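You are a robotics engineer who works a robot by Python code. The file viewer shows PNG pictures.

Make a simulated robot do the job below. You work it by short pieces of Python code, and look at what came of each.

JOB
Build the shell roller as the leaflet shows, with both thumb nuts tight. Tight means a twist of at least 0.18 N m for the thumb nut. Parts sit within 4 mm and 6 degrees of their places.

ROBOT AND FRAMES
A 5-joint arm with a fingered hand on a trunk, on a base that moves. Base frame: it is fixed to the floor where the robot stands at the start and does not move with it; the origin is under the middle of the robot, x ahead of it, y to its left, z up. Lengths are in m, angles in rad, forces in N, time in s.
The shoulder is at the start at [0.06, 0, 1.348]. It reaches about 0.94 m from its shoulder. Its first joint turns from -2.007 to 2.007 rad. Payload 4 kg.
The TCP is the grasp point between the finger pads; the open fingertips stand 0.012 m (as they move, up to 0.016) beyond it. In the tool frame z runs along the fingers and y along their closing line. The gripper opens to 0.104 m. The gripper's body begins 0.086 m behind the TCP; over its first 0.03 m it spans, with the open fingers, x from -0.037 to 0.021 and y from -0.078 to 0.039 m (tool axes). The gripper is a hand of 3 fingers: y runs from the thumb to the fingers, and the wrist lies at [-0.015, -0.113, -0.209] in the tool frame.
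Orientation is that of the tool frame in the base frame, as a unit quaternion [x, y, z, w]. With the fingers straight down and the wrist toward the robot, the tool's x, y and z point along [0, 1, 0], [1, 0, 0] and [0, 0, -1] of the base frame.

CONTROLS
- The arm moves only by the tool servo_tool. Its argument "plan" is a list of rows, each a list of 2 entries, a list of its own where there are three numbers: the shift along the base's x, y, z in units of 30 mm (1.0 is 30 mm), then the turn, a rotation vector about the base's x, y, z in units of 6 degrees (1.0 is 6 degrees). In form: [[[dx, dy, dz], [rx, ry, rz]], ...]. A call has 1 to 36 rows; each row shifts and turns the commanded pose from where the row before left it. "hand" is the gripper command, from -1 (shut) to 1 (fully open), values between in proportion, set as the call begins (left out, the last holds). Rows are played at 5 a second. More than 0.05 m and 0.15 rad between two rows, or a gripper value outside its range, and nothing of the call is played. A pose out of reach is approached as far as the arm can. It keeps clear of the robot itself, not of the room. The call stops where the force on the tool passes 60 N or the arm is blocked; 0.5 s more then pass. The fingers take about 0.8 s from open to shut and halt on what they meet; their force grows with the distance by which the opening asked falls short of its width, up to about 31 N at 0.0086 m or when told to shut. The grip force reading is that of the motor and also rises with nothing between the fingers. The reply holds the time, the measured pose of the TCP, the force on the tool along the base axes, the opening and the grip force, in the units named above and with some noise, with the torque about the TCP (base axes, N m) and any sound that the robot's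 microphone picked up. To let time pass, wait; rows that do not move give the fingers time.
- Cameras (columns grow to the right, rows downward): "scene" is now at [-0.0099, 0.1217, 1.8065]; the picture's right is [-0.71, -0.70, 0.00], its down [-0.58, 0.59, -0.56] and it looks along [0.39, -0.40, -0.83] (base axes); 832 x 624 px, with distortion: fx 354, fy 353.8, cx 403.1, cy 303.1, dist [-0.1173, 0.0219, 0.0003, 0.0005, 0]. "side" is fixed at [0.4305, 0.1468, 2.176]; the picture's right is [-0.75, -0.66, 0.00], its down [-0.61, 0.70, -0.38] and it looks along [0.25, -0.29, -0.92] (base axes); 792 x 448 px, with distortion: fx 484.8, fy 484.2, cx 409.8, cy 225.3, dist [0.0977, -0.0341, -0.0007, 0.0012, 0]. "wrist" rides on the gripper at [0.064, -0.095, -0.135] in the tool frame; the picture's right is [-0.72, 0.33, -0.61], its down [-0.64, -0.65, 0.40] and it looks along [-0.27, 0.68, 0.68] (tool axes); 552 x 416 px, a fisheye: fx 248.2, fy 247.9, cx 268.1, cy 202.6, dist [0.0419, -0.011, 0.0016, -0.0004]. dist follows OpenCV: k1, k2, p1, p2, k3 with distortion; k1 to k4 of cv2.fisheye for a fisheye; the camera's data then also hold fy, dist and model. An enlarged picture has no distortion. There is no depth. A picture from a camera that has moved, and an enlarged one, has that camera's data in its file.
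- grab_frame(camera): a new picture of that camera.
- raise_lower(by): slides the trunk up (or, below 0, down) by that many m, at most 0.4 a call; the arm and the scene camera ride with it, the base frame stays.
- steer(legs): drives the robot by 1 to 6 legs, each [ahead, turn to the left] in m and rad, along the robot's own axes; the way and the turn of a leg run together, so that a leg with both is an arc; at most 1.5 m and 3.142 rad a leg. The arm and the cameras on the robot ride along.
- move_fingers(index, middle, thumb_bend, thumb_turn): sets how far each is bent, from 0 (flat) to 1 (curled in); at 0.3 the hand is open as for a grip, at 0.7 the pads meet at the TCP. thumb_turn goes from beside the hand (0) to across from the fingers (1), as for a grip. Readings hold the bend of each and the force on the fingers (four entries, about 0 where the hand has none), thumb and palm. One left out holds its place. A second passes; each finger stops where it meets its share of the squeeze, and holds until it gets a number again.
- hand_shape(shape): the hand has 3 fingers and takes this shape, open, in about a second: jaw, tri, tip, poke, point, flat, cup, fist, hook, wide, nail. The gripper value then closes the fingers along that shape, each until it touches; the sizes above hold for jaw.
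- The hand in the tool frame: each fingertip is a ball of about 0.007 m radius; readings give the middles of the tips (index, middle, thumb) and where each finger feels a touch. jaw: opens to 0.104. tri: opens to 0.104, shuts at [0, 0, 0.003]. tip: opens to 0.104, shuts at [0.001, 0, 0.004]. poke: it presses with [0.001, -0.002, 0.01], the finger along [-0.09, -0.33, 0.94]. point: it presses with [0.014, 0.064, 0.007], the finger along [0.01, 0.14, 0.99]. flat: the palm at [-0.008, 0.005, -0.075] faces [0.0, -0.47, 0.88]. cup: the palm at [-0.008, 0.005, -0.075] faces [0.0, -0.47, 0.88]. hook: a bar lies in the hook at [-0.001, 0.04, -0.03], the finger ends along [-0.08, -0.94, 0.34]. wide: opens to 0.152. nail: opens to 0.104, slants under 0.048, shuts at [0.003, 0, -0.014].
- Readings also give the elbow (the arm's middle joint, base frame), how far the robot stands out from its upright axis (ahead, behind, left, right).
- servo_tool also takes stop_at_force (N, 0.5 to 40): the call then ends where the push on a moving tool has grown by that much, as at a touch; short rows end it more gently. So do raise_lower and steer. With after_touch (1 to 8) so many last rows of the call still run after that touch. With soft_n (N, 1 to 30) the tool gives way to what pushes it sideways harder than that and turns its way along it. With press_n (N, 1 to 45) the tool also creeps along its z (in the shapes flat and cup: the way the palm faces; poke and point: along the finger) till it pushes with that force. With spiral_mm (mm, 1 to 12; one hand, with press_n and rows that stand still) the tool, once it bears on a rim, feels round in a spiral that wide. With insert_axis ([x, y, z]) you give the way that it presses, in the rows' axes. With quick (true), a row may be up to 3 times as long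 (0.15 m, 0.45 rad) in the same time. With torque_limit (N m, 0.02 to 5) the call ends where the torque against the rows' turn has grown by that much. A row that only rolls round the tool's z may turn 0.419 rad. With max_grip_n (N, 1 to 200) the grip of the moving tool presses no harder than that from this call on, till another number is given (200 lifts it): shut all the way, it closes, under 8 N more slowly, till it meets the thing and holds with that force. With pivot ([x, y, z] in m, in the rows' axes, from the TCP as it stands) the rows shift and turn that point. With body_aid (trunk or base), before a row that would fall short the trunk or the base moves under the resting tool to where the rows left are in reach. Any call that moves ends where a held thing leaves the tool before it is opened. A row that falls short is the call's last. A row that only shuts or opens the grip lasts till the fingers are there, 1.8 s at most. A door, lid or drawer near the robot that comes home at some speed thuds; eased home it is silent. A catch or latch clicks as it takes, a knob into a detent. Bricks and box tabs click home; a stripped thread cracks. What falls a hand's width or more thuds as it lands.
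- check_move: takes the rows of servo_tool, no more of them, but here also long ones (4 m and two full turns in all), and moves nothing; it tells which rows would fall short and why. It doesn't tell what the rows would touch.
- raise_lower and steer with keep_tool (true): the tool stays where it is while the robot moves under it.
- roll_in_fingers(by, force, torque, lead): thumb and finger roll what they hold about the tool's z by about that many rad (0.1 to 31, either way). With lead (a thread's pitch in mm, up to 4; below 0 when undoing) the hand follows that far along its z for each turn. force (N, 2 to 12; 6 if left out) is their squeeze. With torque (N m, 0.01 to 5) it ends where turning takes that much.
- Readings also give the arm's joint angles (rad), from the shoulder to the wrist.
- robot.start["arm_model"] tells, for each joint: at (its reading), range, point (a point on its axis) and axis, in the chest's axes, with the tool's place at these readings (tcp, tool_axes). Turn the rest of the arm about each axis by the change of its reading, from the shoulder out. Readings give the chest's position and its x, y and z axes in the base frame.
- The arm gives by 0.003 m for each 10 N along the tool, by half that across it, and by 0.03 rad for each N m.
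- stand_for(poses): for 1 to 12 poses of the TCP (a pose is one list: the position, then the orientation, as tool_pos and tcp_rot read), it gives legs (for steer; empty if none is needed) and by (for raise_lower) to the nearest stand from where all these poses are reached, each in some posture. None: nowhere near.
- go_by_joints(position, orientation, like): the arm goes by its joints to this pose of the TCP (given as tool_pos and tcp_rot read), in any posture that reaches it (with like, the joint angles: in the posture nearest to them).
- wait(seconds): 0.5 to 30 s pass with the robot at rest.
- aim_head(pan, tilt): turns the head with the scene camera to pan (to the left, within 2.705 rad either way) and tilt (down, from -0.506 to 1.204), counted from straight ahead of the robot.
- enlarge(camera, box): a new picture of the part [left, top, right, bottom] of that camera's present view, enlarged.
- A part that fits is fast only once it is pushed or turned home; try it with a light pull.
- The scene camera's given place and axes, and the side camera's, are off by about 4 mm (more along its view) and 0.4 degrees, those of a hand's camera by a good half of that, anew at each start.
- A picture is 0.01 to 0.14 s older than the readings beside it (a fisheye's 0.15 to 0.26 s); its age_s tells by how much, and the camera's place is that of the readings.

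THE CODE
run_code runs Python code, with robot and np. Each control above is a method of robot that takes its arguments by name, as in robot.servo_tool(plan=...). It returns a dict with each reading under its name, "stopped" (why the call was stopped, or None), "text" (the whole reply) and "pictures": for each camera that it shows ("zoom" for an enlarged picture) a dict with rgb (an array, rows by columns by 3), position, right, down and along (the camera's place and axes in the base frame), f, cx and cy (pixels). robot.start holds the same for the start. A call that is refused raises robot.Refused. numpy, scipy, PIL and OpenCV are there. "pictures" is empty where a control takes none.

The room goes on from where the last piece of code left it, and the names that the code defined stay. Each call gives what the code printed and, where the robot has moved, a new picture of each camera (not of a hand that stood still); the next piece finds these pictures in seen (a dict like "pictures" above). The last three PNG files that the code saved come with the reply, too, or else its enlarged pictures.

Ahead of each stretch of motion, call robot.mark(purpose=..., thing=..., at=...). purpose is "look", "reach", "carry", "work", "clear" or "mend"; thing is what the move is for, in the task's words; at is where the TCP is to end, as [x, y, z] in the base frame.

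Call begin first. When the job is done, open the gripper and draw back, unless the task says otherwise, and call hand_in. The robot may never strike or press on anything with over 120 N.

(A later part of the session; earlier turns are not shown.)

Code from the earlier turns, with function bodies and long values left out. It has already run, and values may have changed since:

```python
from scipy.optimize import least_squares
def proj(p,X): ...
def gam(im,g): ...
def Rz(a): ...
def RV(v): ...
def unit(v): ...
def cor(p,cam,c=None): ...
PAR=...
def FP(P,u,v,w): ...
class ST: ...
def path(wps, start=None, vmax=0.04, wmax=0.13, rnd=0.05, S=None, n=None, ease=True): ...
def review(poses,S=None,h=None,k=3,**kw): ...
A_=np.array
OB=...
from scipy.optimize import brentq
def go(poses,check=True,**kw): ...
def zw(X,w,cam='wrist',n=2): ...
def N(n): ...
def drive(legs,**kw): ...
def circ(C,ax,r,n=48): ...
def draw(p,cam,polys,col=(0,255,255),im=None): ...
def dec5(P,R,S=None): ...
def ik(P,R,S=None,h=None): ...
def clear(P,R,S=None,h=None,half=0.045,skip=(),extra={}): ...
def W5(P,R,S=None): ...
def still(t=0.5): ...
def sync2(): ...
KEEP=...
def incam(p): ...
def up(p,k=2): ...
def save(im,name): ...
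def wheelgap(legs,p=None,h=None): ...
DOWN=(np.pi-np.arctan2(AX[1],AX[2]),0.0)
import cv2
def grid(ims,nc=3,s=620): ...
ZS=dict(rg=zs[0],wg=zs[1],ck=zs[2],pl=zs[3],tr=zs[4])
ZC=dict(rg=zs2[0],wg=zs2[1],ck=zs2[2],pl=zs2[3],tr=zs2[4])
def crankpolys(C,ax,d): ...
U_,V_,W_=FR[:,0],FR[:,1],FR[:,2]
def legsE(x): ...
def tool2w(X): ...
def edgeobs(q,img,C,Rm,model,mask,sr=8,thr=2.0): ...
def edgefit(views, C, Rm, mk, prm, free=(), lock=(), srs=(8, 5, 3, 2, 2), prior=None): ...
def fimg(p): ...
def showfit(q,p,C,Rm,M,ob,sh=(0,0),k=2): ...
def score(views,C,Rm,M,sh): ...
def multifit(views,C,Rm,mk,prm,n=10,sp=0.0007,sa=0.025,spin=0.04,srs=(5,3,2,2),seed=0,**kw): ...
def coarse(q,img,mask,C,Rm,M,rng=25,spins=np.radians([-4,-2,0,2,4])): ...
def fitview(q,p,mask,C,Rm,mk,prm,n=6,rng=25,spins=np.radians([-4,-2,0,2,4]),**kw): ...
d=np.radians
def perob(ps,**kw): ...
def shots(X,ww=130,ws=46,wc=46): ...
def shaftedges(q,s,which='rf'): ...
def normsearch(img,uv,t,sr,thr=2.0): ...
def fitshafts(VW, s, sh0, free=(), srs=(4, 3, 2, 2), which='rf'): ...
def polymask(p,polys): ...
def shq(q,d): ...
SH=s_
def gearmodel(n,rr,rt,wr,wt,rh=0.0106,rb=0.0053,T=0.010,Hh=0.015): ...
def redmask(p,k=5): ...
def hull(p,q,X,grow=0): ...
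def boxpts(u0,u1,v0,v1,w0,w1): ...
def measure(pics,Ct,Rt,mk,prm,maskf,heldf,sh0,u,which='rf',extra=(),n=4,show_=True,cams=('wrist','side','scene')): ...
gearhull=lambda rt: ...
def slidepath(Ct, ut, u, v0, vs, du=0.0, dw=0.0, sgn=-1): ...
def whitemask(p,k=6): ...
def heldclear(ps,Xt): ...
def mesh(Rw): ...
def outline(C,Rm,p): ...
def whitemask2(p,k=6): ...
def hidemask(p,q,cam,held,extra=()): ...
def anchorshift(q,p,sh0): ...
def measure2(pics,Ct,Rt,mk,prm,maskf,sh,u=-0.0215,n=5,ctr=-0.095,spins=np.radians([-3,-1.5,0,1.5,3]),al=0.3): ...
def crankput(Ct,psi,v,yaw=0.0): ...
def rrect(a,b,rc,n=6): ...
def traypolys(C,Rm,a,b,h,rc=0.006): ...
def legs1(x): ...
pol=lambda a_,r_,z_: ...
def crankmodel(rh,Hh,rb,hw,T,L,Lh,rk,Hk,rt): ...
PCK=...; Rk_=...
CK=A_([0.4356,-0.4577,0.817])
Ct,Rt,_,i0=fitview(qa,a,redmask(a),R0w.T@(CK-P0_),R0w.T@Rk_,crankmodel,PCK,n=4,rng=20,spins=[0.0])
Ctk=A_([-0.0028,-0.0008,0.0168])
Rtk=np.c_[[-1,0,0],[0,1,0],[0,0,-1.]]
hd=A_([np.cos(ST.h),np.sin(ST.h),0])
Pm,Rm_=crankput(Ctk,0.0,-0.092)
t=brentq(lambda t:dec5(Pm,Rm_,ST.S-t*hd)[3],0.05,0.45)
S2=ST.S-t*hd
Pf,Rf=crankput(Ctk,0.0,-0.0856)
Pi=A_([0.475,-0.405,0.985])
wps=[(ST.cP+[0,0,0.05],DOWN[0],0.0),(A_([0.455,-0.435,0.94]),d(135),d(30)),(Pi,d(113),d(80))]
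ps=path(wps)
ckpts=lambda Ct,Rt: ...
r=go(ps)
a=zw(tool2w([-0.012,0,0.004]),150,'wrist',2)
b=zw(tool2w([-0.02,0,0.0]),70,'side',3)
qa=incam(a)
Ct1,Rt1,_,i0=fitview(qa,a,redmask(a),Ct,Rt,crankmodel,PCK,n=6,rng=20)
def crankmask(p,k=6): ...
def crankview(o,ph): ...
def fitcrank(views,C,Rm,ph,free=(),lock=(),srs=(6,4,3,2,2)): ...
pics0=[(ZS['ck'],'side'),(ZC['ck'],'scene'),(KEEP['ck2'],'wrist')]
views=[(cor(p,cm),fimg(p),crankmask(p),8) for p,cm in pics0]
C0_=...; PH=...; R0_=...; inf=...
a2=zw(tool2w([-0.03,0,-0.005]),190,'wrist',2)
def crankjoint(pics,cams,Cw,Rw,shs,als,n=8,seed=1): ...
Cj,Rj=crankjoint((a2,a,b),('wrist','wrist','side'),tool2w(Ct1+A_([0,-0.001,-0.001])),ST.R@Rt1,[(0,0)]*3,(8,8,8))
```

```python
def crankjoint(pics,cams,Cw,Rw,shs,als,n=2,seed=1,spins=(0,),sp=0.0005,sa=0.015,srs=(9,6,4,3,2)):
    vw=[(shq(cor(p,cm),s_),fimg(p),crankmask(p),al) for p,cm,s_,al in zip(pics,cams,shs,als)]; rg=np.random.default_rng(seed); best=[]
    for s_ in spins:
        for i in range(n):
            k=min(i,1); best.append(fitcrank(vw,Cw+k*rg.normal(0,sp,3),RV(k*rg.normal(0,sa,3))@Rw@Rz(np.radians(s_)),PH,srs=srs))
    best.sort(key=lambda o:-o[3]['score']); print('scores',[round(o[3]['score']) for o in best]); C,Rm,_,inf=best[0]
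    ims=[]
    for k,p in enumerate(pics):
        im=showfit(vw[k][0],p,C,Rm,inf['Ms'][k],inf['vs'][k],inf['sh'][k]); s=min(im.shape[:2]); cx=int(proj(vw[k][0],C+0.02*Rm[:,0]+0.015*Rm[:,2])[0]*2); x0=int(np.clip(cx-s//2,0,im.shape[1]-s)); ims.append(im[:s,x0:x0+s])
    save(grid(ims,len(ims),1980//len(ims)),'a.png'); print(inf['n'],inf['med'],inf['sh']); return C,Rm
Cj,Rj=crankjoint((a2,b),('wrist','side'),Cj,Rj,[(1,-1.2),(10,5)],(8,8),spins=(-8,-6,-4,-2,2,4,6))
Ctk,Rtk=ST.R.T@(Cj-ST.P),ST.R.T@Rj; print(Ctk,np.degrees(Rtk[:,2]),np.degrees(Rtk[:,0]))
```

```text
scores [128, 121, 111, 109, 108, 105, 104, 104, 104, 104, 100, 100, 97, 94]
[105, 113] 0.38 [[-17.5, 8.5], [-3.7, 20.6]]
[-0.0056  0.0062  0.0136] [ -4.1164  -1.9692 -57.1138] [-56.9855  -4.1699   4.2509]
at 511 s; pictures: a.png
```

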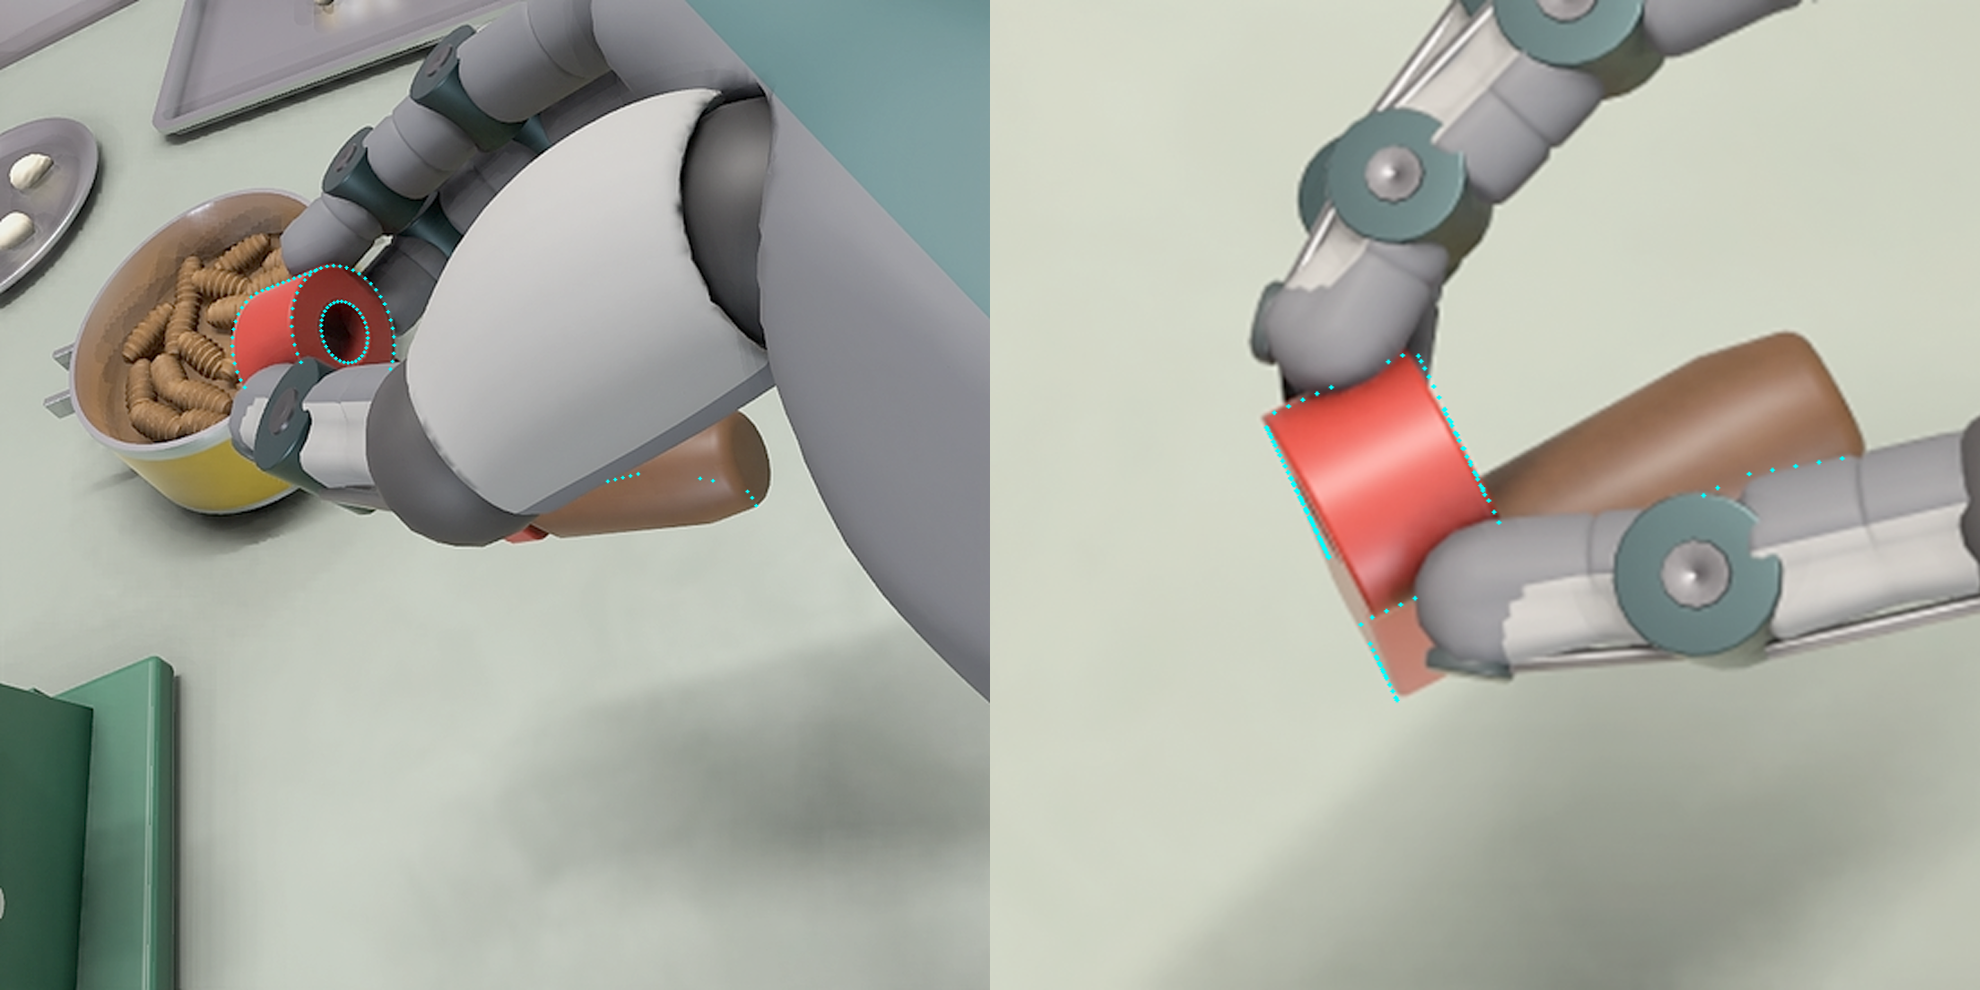

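```python
qa2,qb=cor(a2,'wrist'),cor(b,'side')
s=894; cx=int(proj(shq(qb,(10,5)),Cj+0.02*Rj[:,0]+0.015*Rj[:,2])[0]*2); x0=int(np.clip(cx-s//2,0,1584-s)); print(x0)
tb=lambda x,y:(((x-990)*s/990+x0)/2,y*s/990/2); ta=lambda x,y:(x*552/990,y*552/990)
obs=[(qa2,0,[0,0,0.017],ta(345,332)),(qa2,0,[PH['Lh'],0,0.058],ta(748,458)),(qb,1,[0,0,0],tb(1318,516)),(qb,1,[0,0,0.017],tb(1462,447)),(qb,1,[PH['Lh'],0,0.058],tb(1832,392))]
C0_=tool2w([-0.0026,0.0011,0.0168]); R0_=ST.R@Rt1
def res(x): return np.concatenate([proj(q,C0_+x[:3]*1e-3+RV(x[3:6])@R0_@X)+x[6+2*k:8+2*k]-uv for q,k,X,uv in obs]+[x[:3]*1.0,x[6:]*0.1])
so=least_squares(res,np.zeros(10)); print(so.fun.round(1),so.x.round(3))
Cj,Rj=C0_+so.x[:3]*1e-3,RV(so.x[3:6])@R0_; print(np.degrees(ST.R.T@Rj[:,2]),np.degrees(ST.R.T@Rj[:,0]))
Cj,Rj=crankjoint((a2,b),('wrist','side'),Cj,Rj,[so.x[6:8],so.x[8:10]],(2,2),n=5,sp=0.0003,sa=0.008,srs=(5,4,3,2))
Ctk,Rtk=ST.R.T@(Cj-ST.P),ST.R.T@Rj; print(Ctk,np.degrees(Rtk[:,2]),np.degrees(Rtk[:,0]))
```

```text
359
[ 0.2  0.6 -0.2 -0.6 -1.6  0.7  1.4 -1.2  0.1  0.4 -0.8 -0.2  0.3 -0.  -0.2  1.   0.2] [-0.783 -0.245  0.27   0.017 -0.059  0.031 -0.371 -1.874 10.144  2.399]
[ -6.7451   1.0774 -56.8872] [-56.3208   8.0083   6.8296]
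scores [116, 113, 112, 112, 112]
[119, 72] 0.35 [[2.7, 1.6], [-10.4, -0.4]]
[-0.0008 -0.0014  0.0142] [ -5.4609   2.7674 -56.9678] [-56.5563   7.1356   5.7681]
at 511 s; pictures: a.png
```

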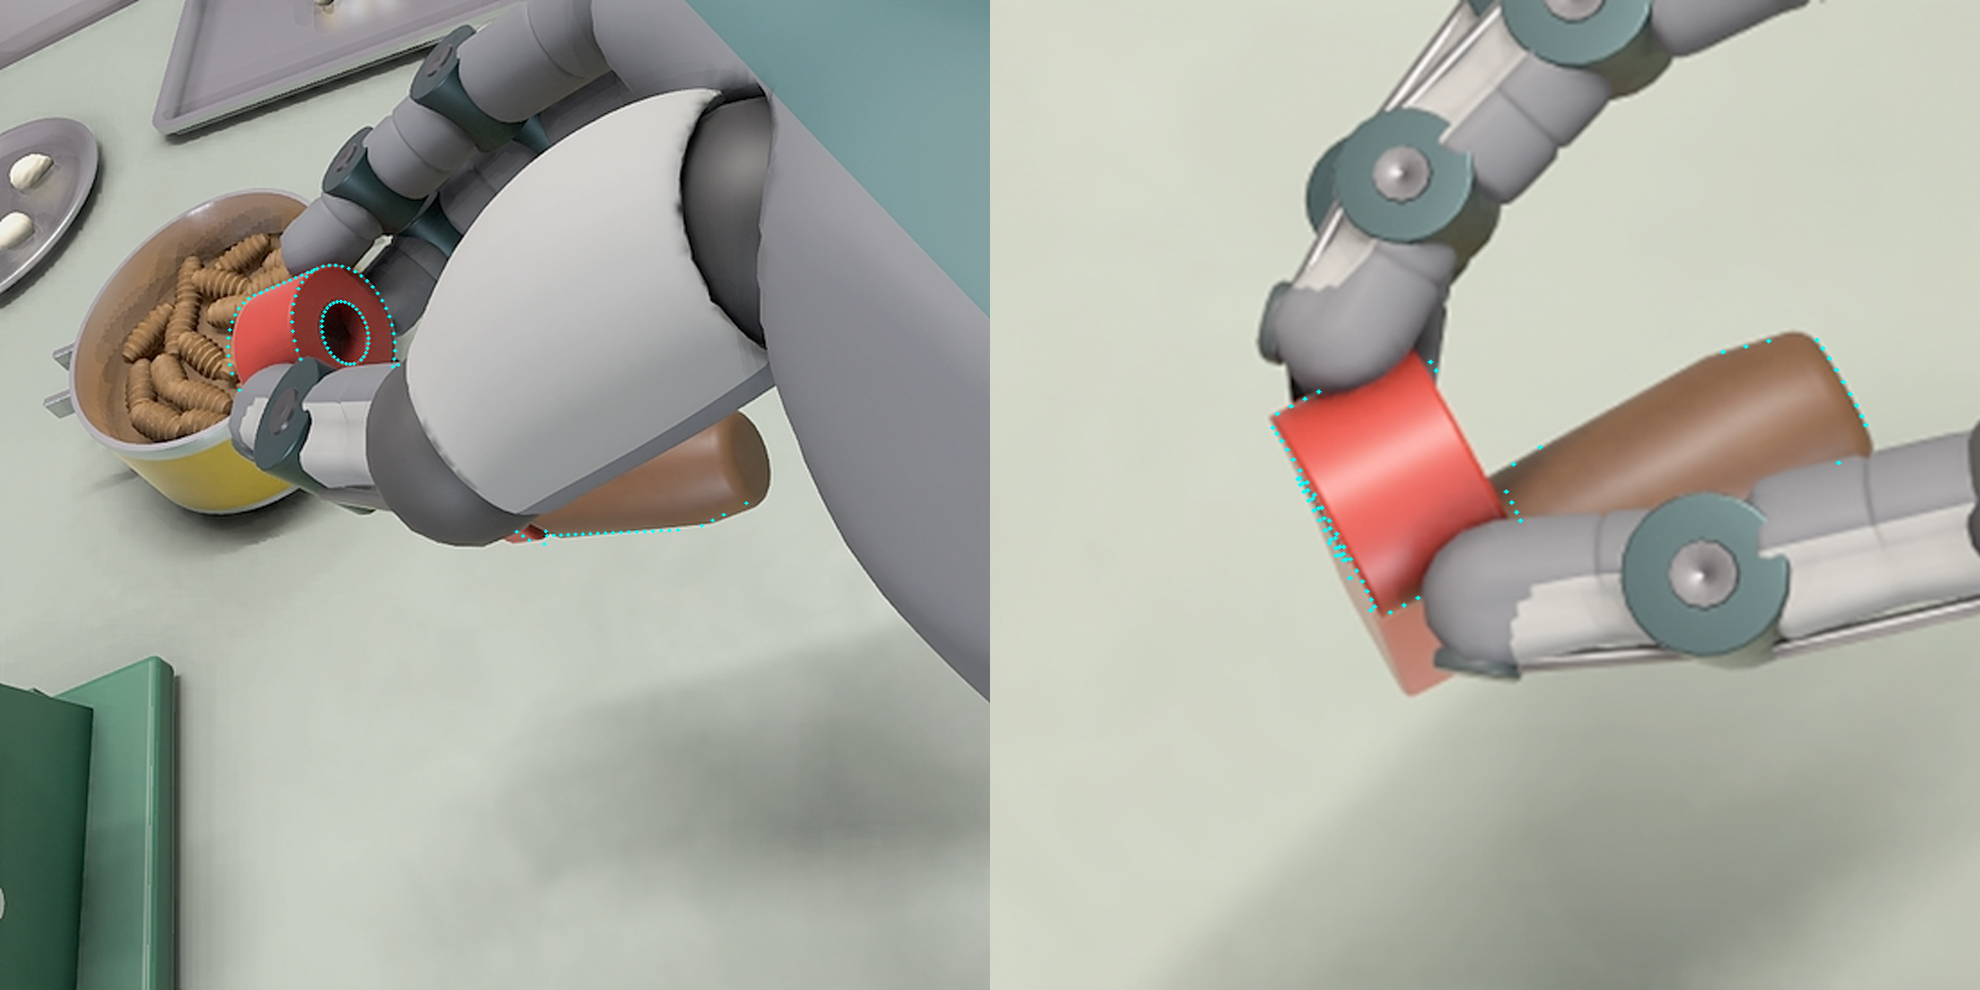

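```python
zc_=unit(A_([-0.105,0.02,-1.0])); xc_=A_([-1,0.13,0.0]); xc_=unit(xc_-zc_*(xc_@zc_)); Rtk=np.c_[xc_,np.cross(zc_,xc_),zc_]; Ctk=A_([-0.0025,0.0003,0.0165])
def crankpose(Ct,Rt,v,spin=0.0,yaw=0.0,du=0.0,dw=0.0):
    Rc=Rz(yaw)@RV(V_*spin)@np.c_[-W_,np.cross(-V_,-W_),-V_]; R=Rc@Rt.T; return FP(PAR,SH['uf']+du,v,SH['wf']+dw)-R@Ct,R
Pm,Rm_=crankpose(Ctk,Rtk,-0.092)
t=brentq(lambda t:dec5(Pm,Rm_,ST.S-t*hd)[3],0.05,0.45); S2=ST.S-t*hd; print(t,S2,np.degrees(ik(Pm,Rm_,S2,ST.h)[0]),ik(Pm,Rm_,S2,ST.h)[2:4],clear(Pm,Rm_,S2,ST.h,half=0.017)[:7])
Pf=crankpose(Ctk,Rtk,-0.0856)[0]; robot.mark(purpose='carry',thing='crank',at=[float(x) for x in Pf])
r=drive([[-float(t),0.0]]); print('az error deg',np.degrees(dec5(Pm,Rm_)[3]),r['finger forces'])
```

```text
0.23511723941586604 [ 0.0194 -0.8483  1.348 ] [ 30.0271  96.6774  68.0051 -65.3897  92.2064] (array([ 0.3147, -0.4921,  0.9393]), np.float64(0.6172786206589064)) [(0.004, 'shafts', 'f2t'), (0.011, 'wgear', 'f1t'), (0.014, 'rgear', 'f1t'), (0.027, 'frame', 'f1t'), (0.032, 'caps', 'f1t'), (0.034, 'nuts', 'f1t'), (0.065, 'table', 'neck')]
t 513.5 stop None P [ 0.4352 -0.64    0.9842] dP mm [0. 0. 0.] dR deg [0. 0. 0.] F [-0.4, -0.2, 0.4] T [-0.01, 0.01, -0.01] w 0.0171 gf 15.4 ff [8.7, 5.5, 0.0, 0.1, 13.4, 0.0]
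{'touch': [[0.0056, 0.0082, 0.0038], [-0.0077, 0.0101, 0.0034], [0.0007, -0.0131, 0.0026]], 'stops so far': 1}
base [ 0.005  -0.9096  1.406 ] chest [ 0.0079 -0.9141  1.3488] head 80.42 deg S [ 0.0179 -0.8549  1.3469] q [ 1.009  1.272  0.     2.229  0.    -1.525  1.4  ]
az error deg -0.35562747401413025 [8.7, 5.5, 0.0, 0.1, 13.4, 0.0]
at 514 s; pictures: scene, wrist, side
```

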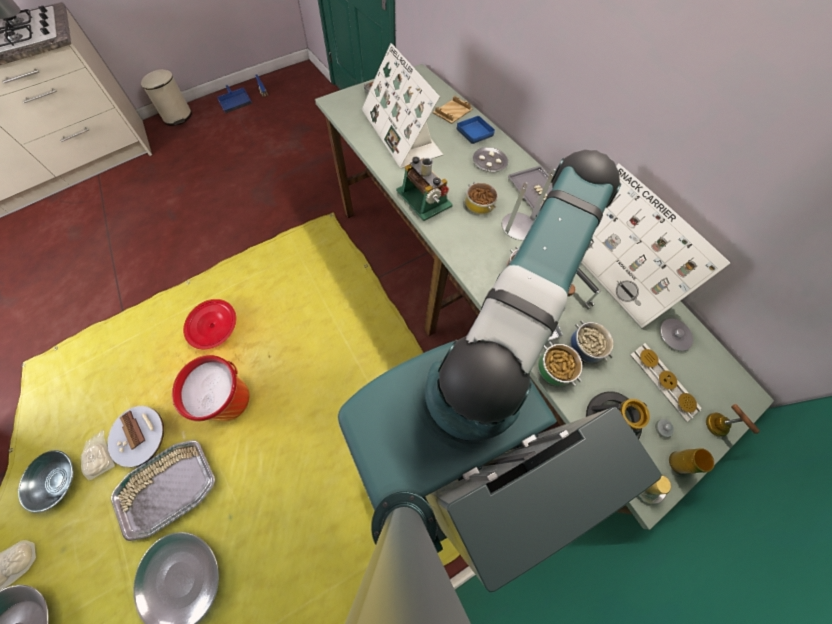

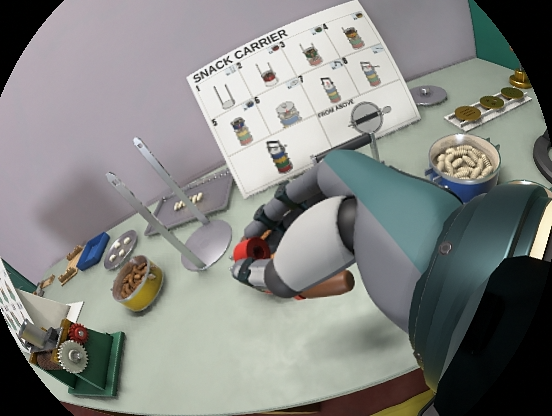

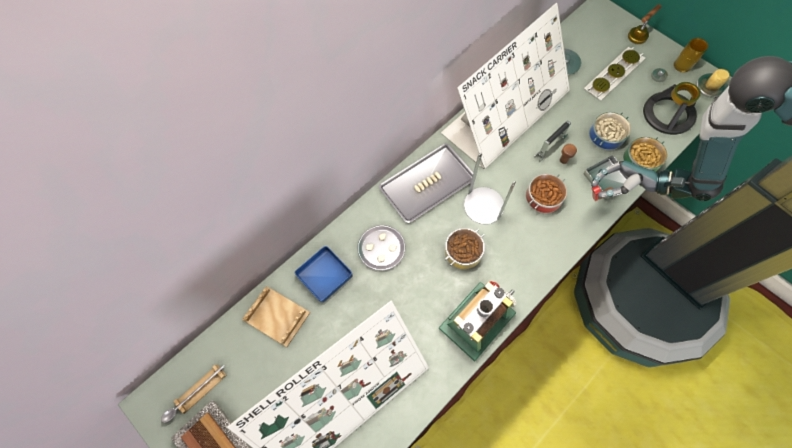

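```python
a2=zw(tool2w([-0.03,0,-0.005]),170,'wrist',2); b=zw(tool2w([-0.02,0,-0.01]),64,'side',3)
save(np.hstack([gam(up(a2)['rgb'],0.8)[:894,:],gam(up(b)['rgb'],0.8)[:,345:1239]]),'b.png')
Cj,Rj=crankjoint((a2,b),('wrist','side'),tool2w(Ctk),ST.R@Rtk,[(0,-2),(5,0)],(6,10),n=3,spins=(-2,0,2),sp=0.0004,sa=0.012)
print(ST.R.T@(Cj-ST.P),np.degrees(ST.R.T@Rj[:,2]),np.degrees(ST.R.T@Rj[:,0]))
```

```text
scores [108, 107, 106, 102, 102, 101, 98, 96, 95]
[107, 66] 0.29 [[37.3, 5.1], [4.5, 0.1]]
[ 0.0097 -0.0056  0.0183] [ -6.2131   4.3332 -56.7928] [-56.7156   4.7935   6.5704]
at 514 s; pictures: b.png, a.png
```

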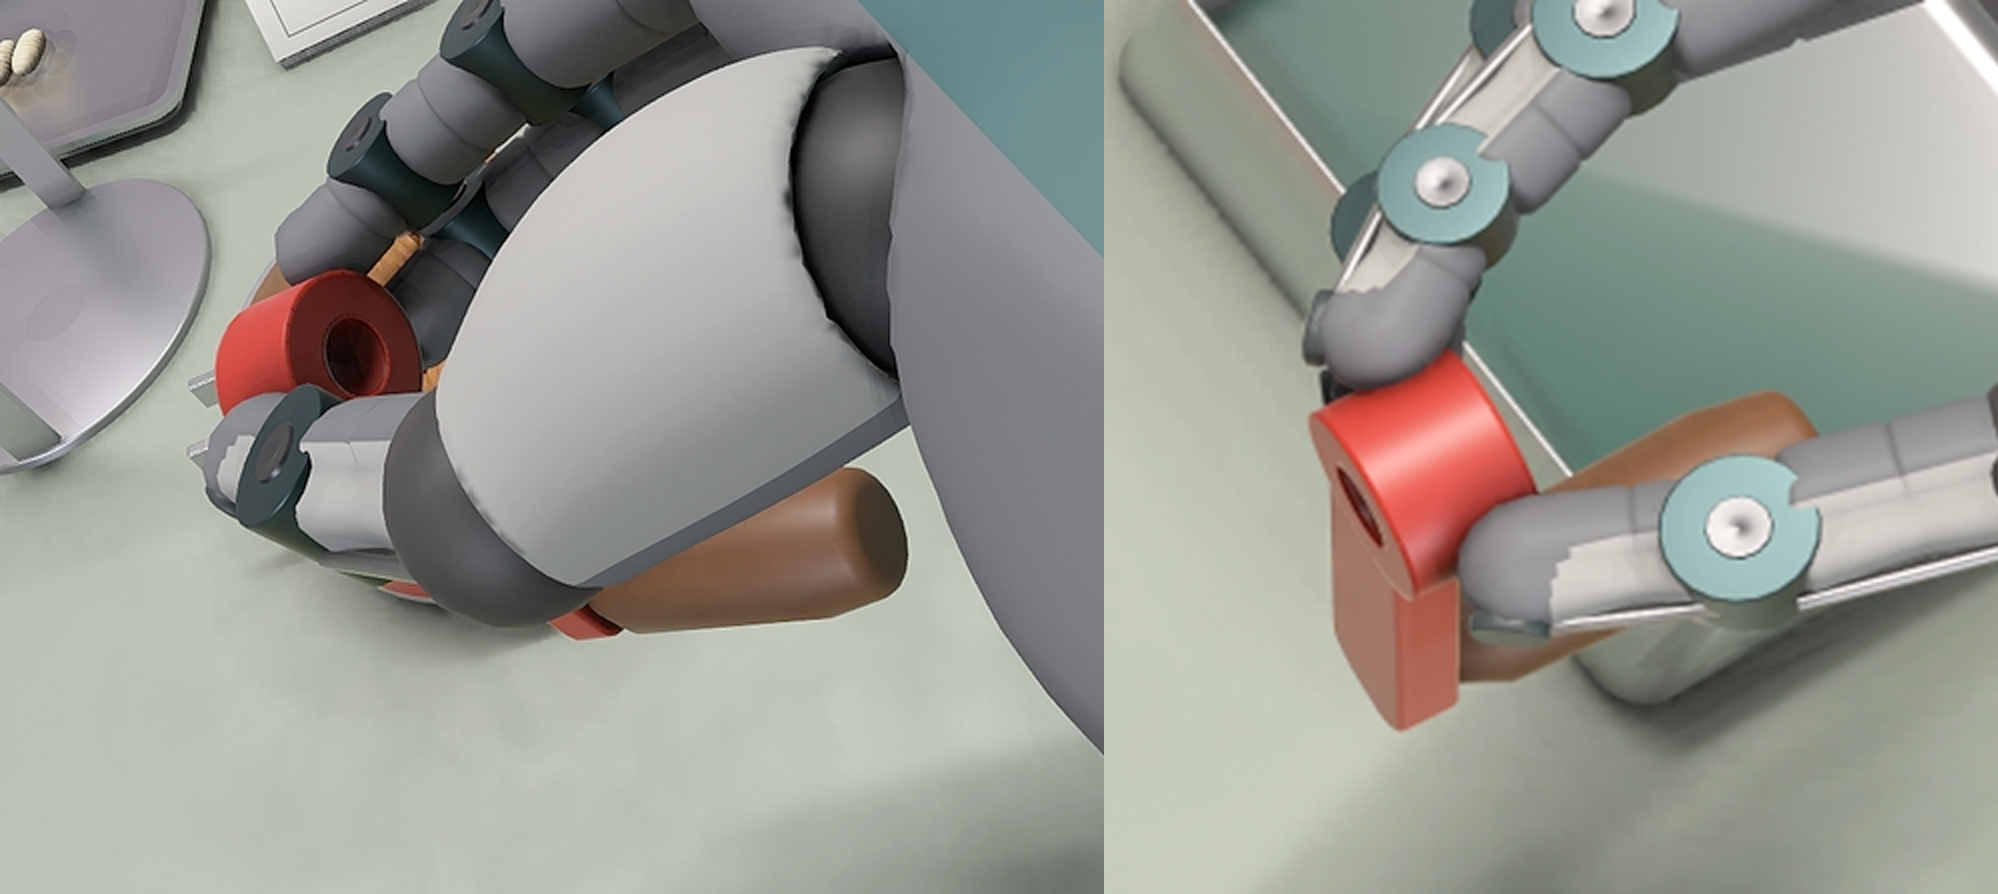

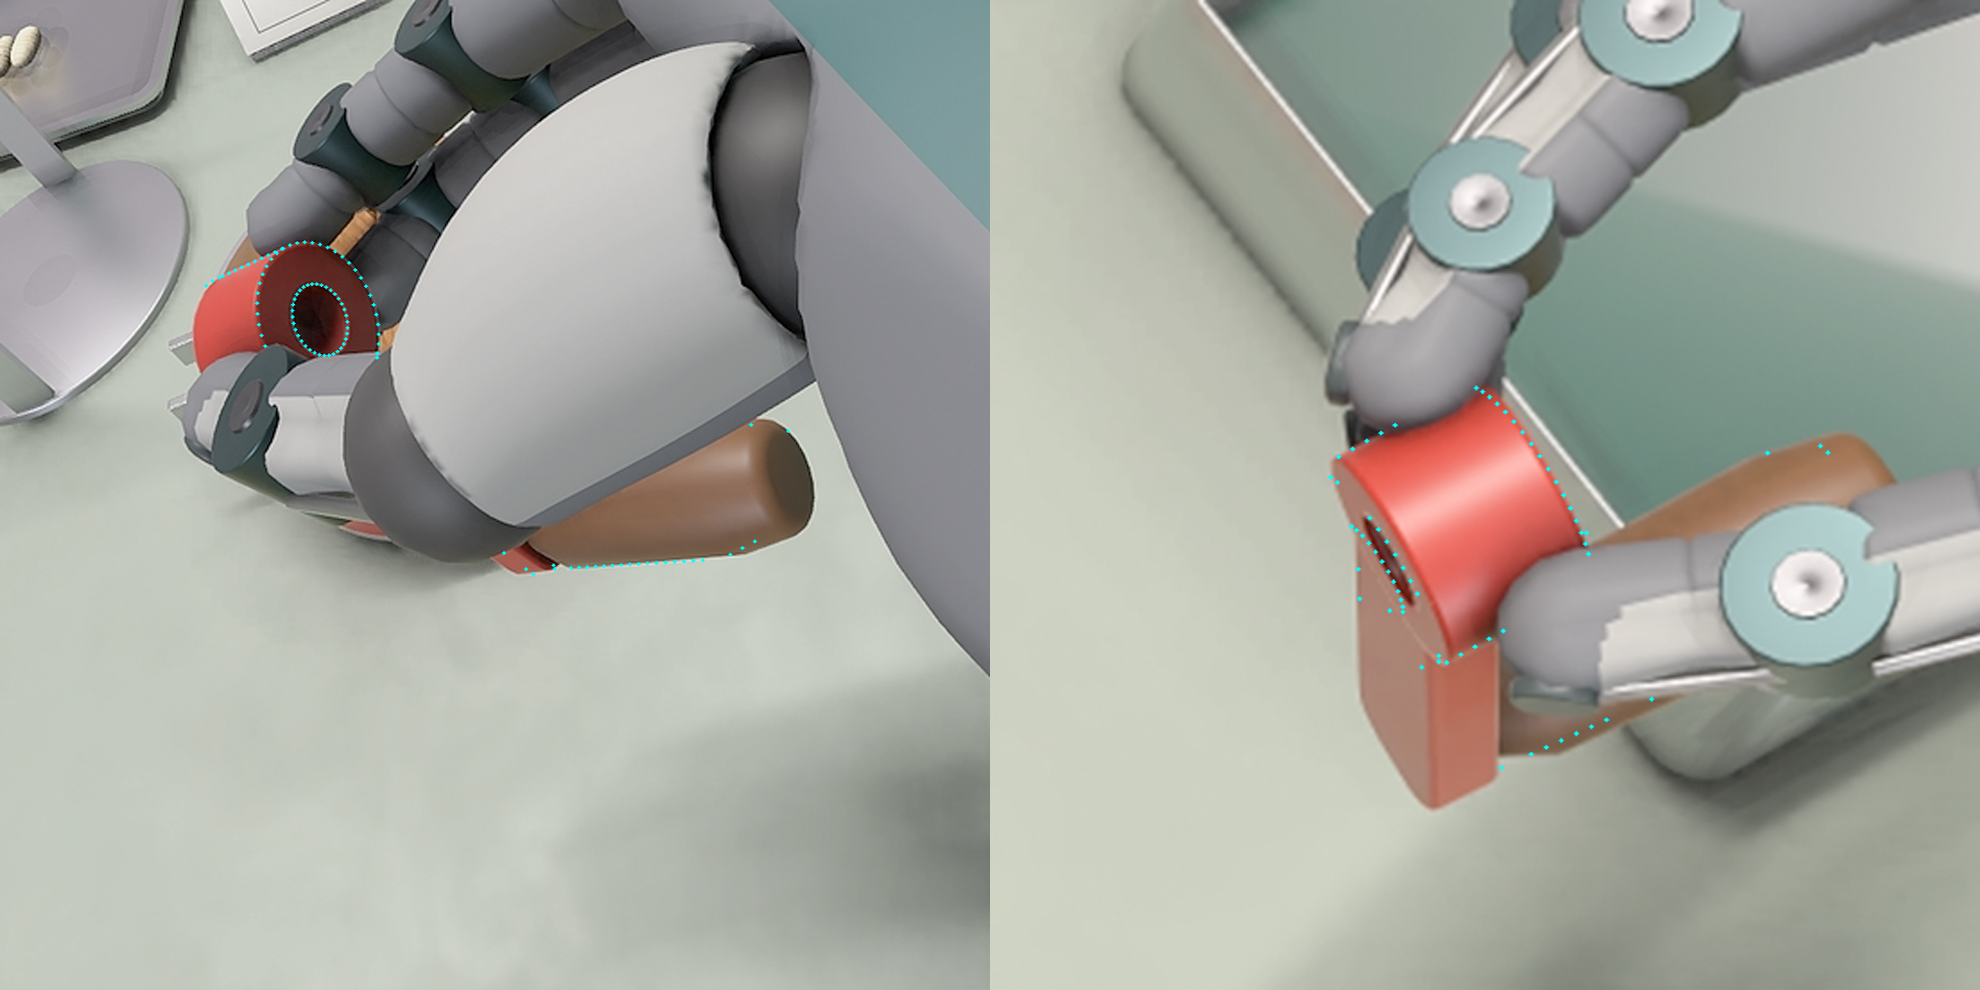

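```python
qa2,qb=cor(a2,'wrist'),cor(b,'side')
tb=lambda x,y:((x-1104+345+0.5)/2-0.5,(y+0.5)/2-0.5); ta=lambda x,y:((x+0.5)/2-0.5,(y+0.5)/2-0.5)
sg=1 if (Rtk[:,1]@A_([0,-1,0]))>0 else -1   # crank y toward the thumb
def cpts(p): return dict(bi=[0,0,0],bo=[0,0,0.017],ht=[p[3],0,p[4]],eT0=[p[0],sg*p[1],0],eF0=[p[0],-sg*p[1],0],eT1=[p[0],sg*p[1],p[2]])
p0=A_([0.0675,0.0076,0.008,0.0594,0.058])
def cornerfit(obs,C0_,R0_,p0,sws,wp_=(1,3,3,3,1),show=True):
    nv=len(sws)
    def res(x):
        p=p0+x[6:11]*1e-3; cp=cpts(p); s_=x[11:].reshape(-1,2)
        return np.concatenate([proj(q,C0_+x[:3]*1e-3+RV(x[3:6])@R0_@cp[n_])+s_[k]-uv for q,k,n_,uv in obs]+[x[6:11]*A_(wp_),(s_/A_(sws)[:,None]).ravel()*0.7])
    so=least_squares(res,np.zeros(11+2*nv)); 
    if show: print('res',so.fun[:2*len(obs)].round(1),'dims',(p0+so.x[6:11]*1e-3).round(4),'sh',so.x[11:].round(1))
    return C0_+so.x[:3]*1e-3,RV(so.x[3:6])@R0_,p0+so.x[6:11]*1e-3,so.x[11:].reshape(-1,2)
obs=[(qa2,0,'bo',ta(356,357)),(qa2,0,'ht',ta(880,534)),(qa2,0,'eT0',ta(579,641)),(qa2,0,'eT1',ta(622,629)),(qb,1,'bi',tb(1360,503)),(qb,1,'eF0',tb(1333,636)),(qb,1,'eT0',tb(1399,731)),(qb,1,'eT1',tb(1458,704))]
Cj,Rj,pk,s_=cornerfit(obs,tool2w(Ctk),ST.R@Rtk,p0,(2,6))
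print(ST.R.T@(Cj-ST.P),np.degrees(ST.R.T@Rj[:,2]),np.degrees(ST.R.T@Rj[:,0]))
def crankdraw(C,Rm,p,q):
    o=Rm.T@(q['position']-C); T_=lambda X:C+A_(X)@Rm.T; L,hw,T=p[:3]
    out=[circ(T_([0,0,z]),Rm[:,2],r_) for z in(0,0.017) for r_ in(0.0117,0.0053)]+[T_([[0.009,hw,z],[L,hw,z],[L,-hw,z],[0.009,-hw,z]]) for z in(0,T)]
    return out+[circ(T_([p[3],0,z]),Rm[:,2],r_) for z,r_ in[(T+0.001,0.0073),(0.043,0.0098),(p[4],0.006)]]
def drawq2(p,q,polys,k=2,g=0.8):
    im=gam(up(p,k)['rgb'],g).copy()
    for X in polys:
        uv=(np.atleast_2d(proj(q,X))+0.5)*k-0.5
        if np.abs(uv).max()<20000: cv2.polylines(im,[(uv*16).round().astype(np.int32)],False,(0,255,255),1,cv2.LINE_AA,4)
    return im
save(np.hstack([drawq2(a2,shq(qa2,s_[0]),crankdraw(Cj,Rj,pk,qa2))[:894],drawq2(b,shq(qb,s_[1]),crankdraw(Cj,Rj,pk,qb))[:,345:1239]]),'a.png')
```

```text
res [ 0.2 -0.7  0.2 -0.9  0.8 -1.2 -1.2  3.   0.2  0.5  1.8 -1.3 -2.7  1.3  0.5 -0.6] dims [0.0663 0.007  0.0081 0.0595 0.057 ] sh [-0.5 -2.2 14.4  4.6]
[-0.0004  0.0003  0.0157] [ -3.2205  -1.2518 -57.1915] [-56.9714   5.2433   3.0933]
at 514 s; pictures: a.png
```

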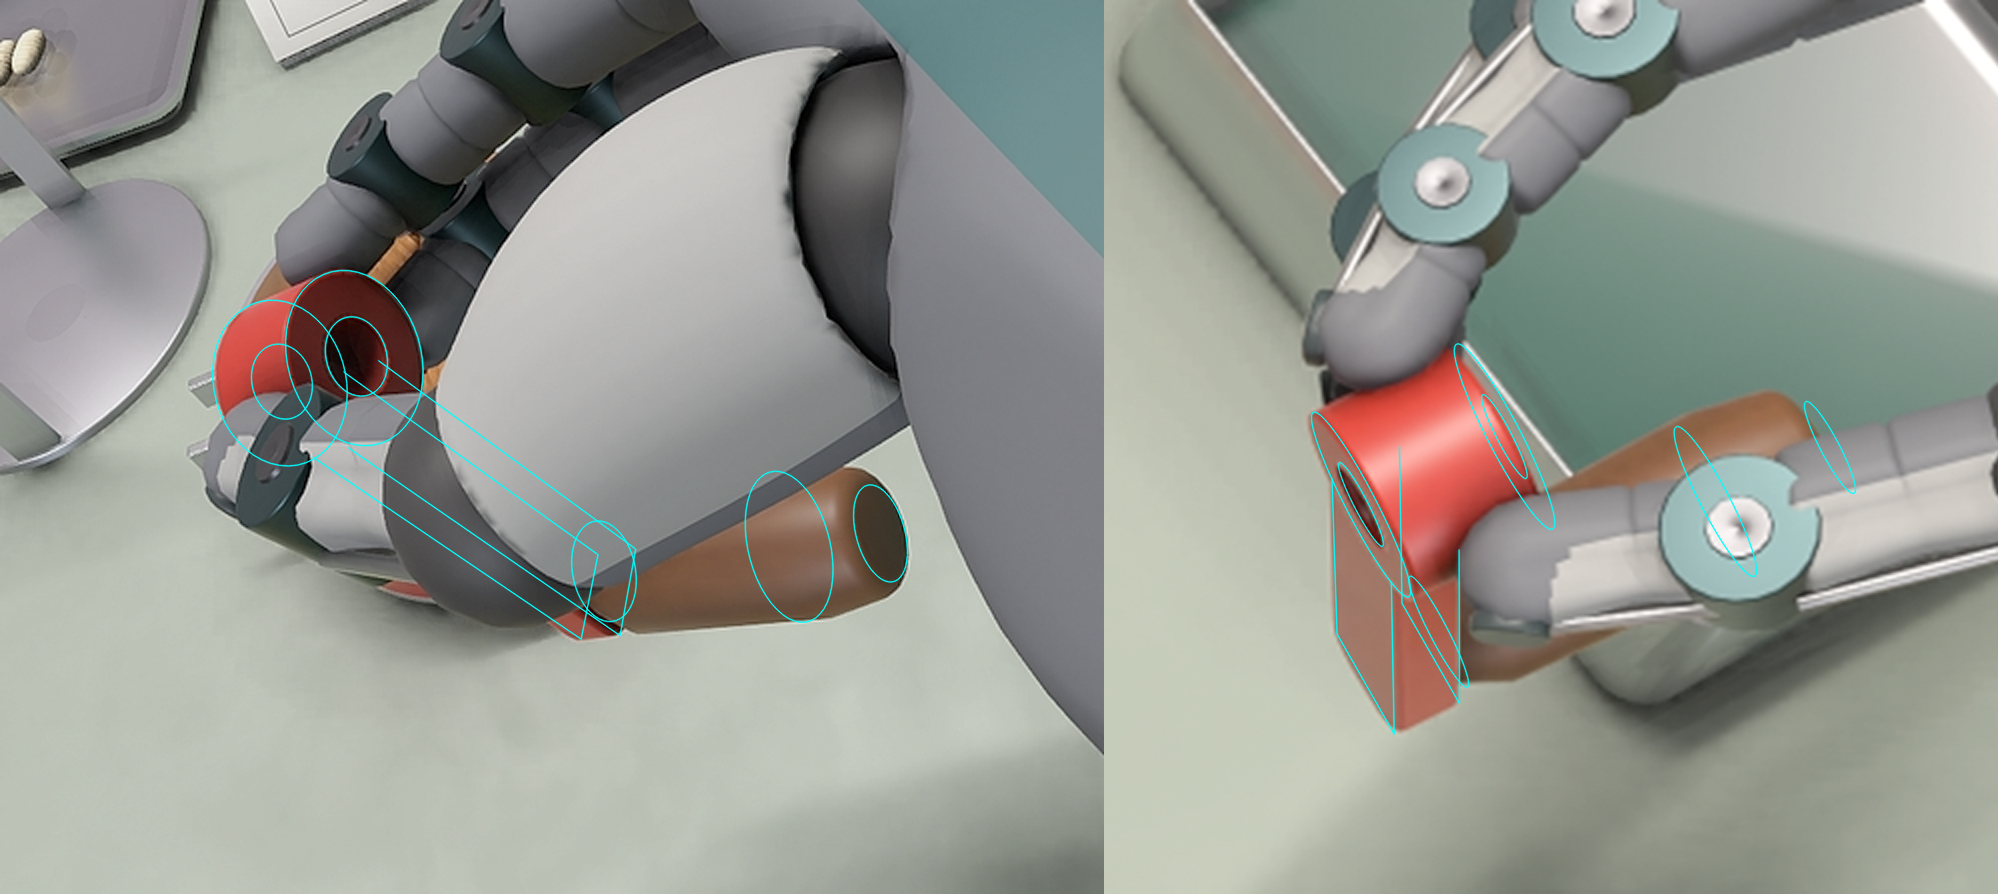

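```python
def mkRt(tx,ty,sp):
    zc_=unit(A_([np.radians(tx),np.radians(ty),-1.0])); xc_=A_([-1,np.radians(sp),0.0]); xc_=unit(xc_-zc_*(xc_@zc_)); return np.c_[xc_,np.cross(zc_,xc_),zc_]
Rtk=mkRt(-4.3,0.5,5.8); Ctk=A_([-0.002,0.0003,0.016])
def crankreach(Ct,Rt,v,spin=0.0,**kw):
    y=brentq(lambda y:dec5(*crankpose(Ct,Rt,v,spin,y,**kw))[3],-0.3,0.3); return crankpose(Ct,Rt,v,spin,y,**kw)+(y,)
sync2()
for v in(-0.114,-0.1044,-0.0856): print(v,np.degrees(crankreach(Ctk,Rtk,v)[2]))
Ph,Rh,_=crankreach(Ctk,Rtk,SH['vf']-0.010); Pb,Rb,_=crankreach(Ctk,Rtk,SH['vf']-0.06,dw=0.012)
wps=[(A_([0.437,-0.49,0.955]),d(104),d(88)),W5(Pb,Rb),W5(Ph,Rh)]
ps=path(wps); review(ps,half=0.017); heldclear(ps,ckpts(Ctk,Rtk)); print(min(float((P_+ckpts(Ctk,Rtk)@R_.T)[:,2].min()) for P_,R_ in ps))
r=go(ps+[ps[-1]]); r=still(); print(r['finger forces'],ST.P-Ph)
Xc=FP(PAR,-0.0215,-0.112,-0.03)
a=zw(tool2w([-0.02,0,0.008]),190,'wrist',2); b=zw(Xc,64,'side',3); c=zw(Xc,64,'scene',3)
def overl(pics,cams,Cw,Rw,shs):
    return [drawq2(p,shq(cor(p,cm),s_),crankdraw(Cw,Rw,pk,cor(p,cm))+[circ(FP(PAR,SH['uf'],SH['vf'],SH['wf']),V_,0.004),circ(FP(PAR,SH['uf'],-0.0856,SH['wf']),V_,0.0105)]) for p,cm,s_ in zip(pics,cams,shs)]
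ims=overl((a,b,c),('wrist','side','scene'),tool2w(Ctk),ST.R@Rtk,[(0,0),(3,-1.3),(0,0)])
save(ims[0],'a.png'); save(ims[1],'b.png'); save(ims[2],'c.png')
```

```text
-0.114 -1.252849871463316
-0.1044 -0.7687081483581367
-0.0856 0.14919136889515816
12 rows; clear [(0.015, 'shafts', 'f1t', 11), (0.032, 'wgear', 'f1t', 11), (0.034, 'rgear', 'f1t', 11)]
 q min [ 0.54  1.27  1.21 -1.52  1.41  0.38] max [ 0.98  1.7   2.21 -1.22  1.61  0.61]
held [(0.01, 'shafts', 11), (0.031, 'wgear', 11), (0.041, 'rgear', 11), (0.046, 'frame', 11), (0.054, 'caps', 11), (0.058, 'pots', 1), (0.06, 'nuts', 11)]
0.8452526445602078
t 517.2 stop None P [ 0.4373 -0.313   0.9167] dP mm [ 0.5 -1.8  0.2] dR deg [-0.17  0.11 -0.31] F [0.1, 0.5, -0.9] T [0.0, 0.01, 0.01] w 0.0179 gf 15.6 ff [9.0, 7.2, 0.0, 0.0, 13.3, 0.2]
{'touch': [[0.0033, 0.0098, 0.0035], [-0.0076, 0.0107, 0.0037], [-0.0012, -0.0132, 0.0019]], "joints allow a turn about the tool's z of": [0.175, -0.175], 'stops so far': 1}
[9.1, 7.1, 0.0, 0.1, 13.3, 0.0] [ 0.0006 -0.0016  0.0002]
at 518 s; pictures: scene, wrist, side, a.png, b.png, c.png
```

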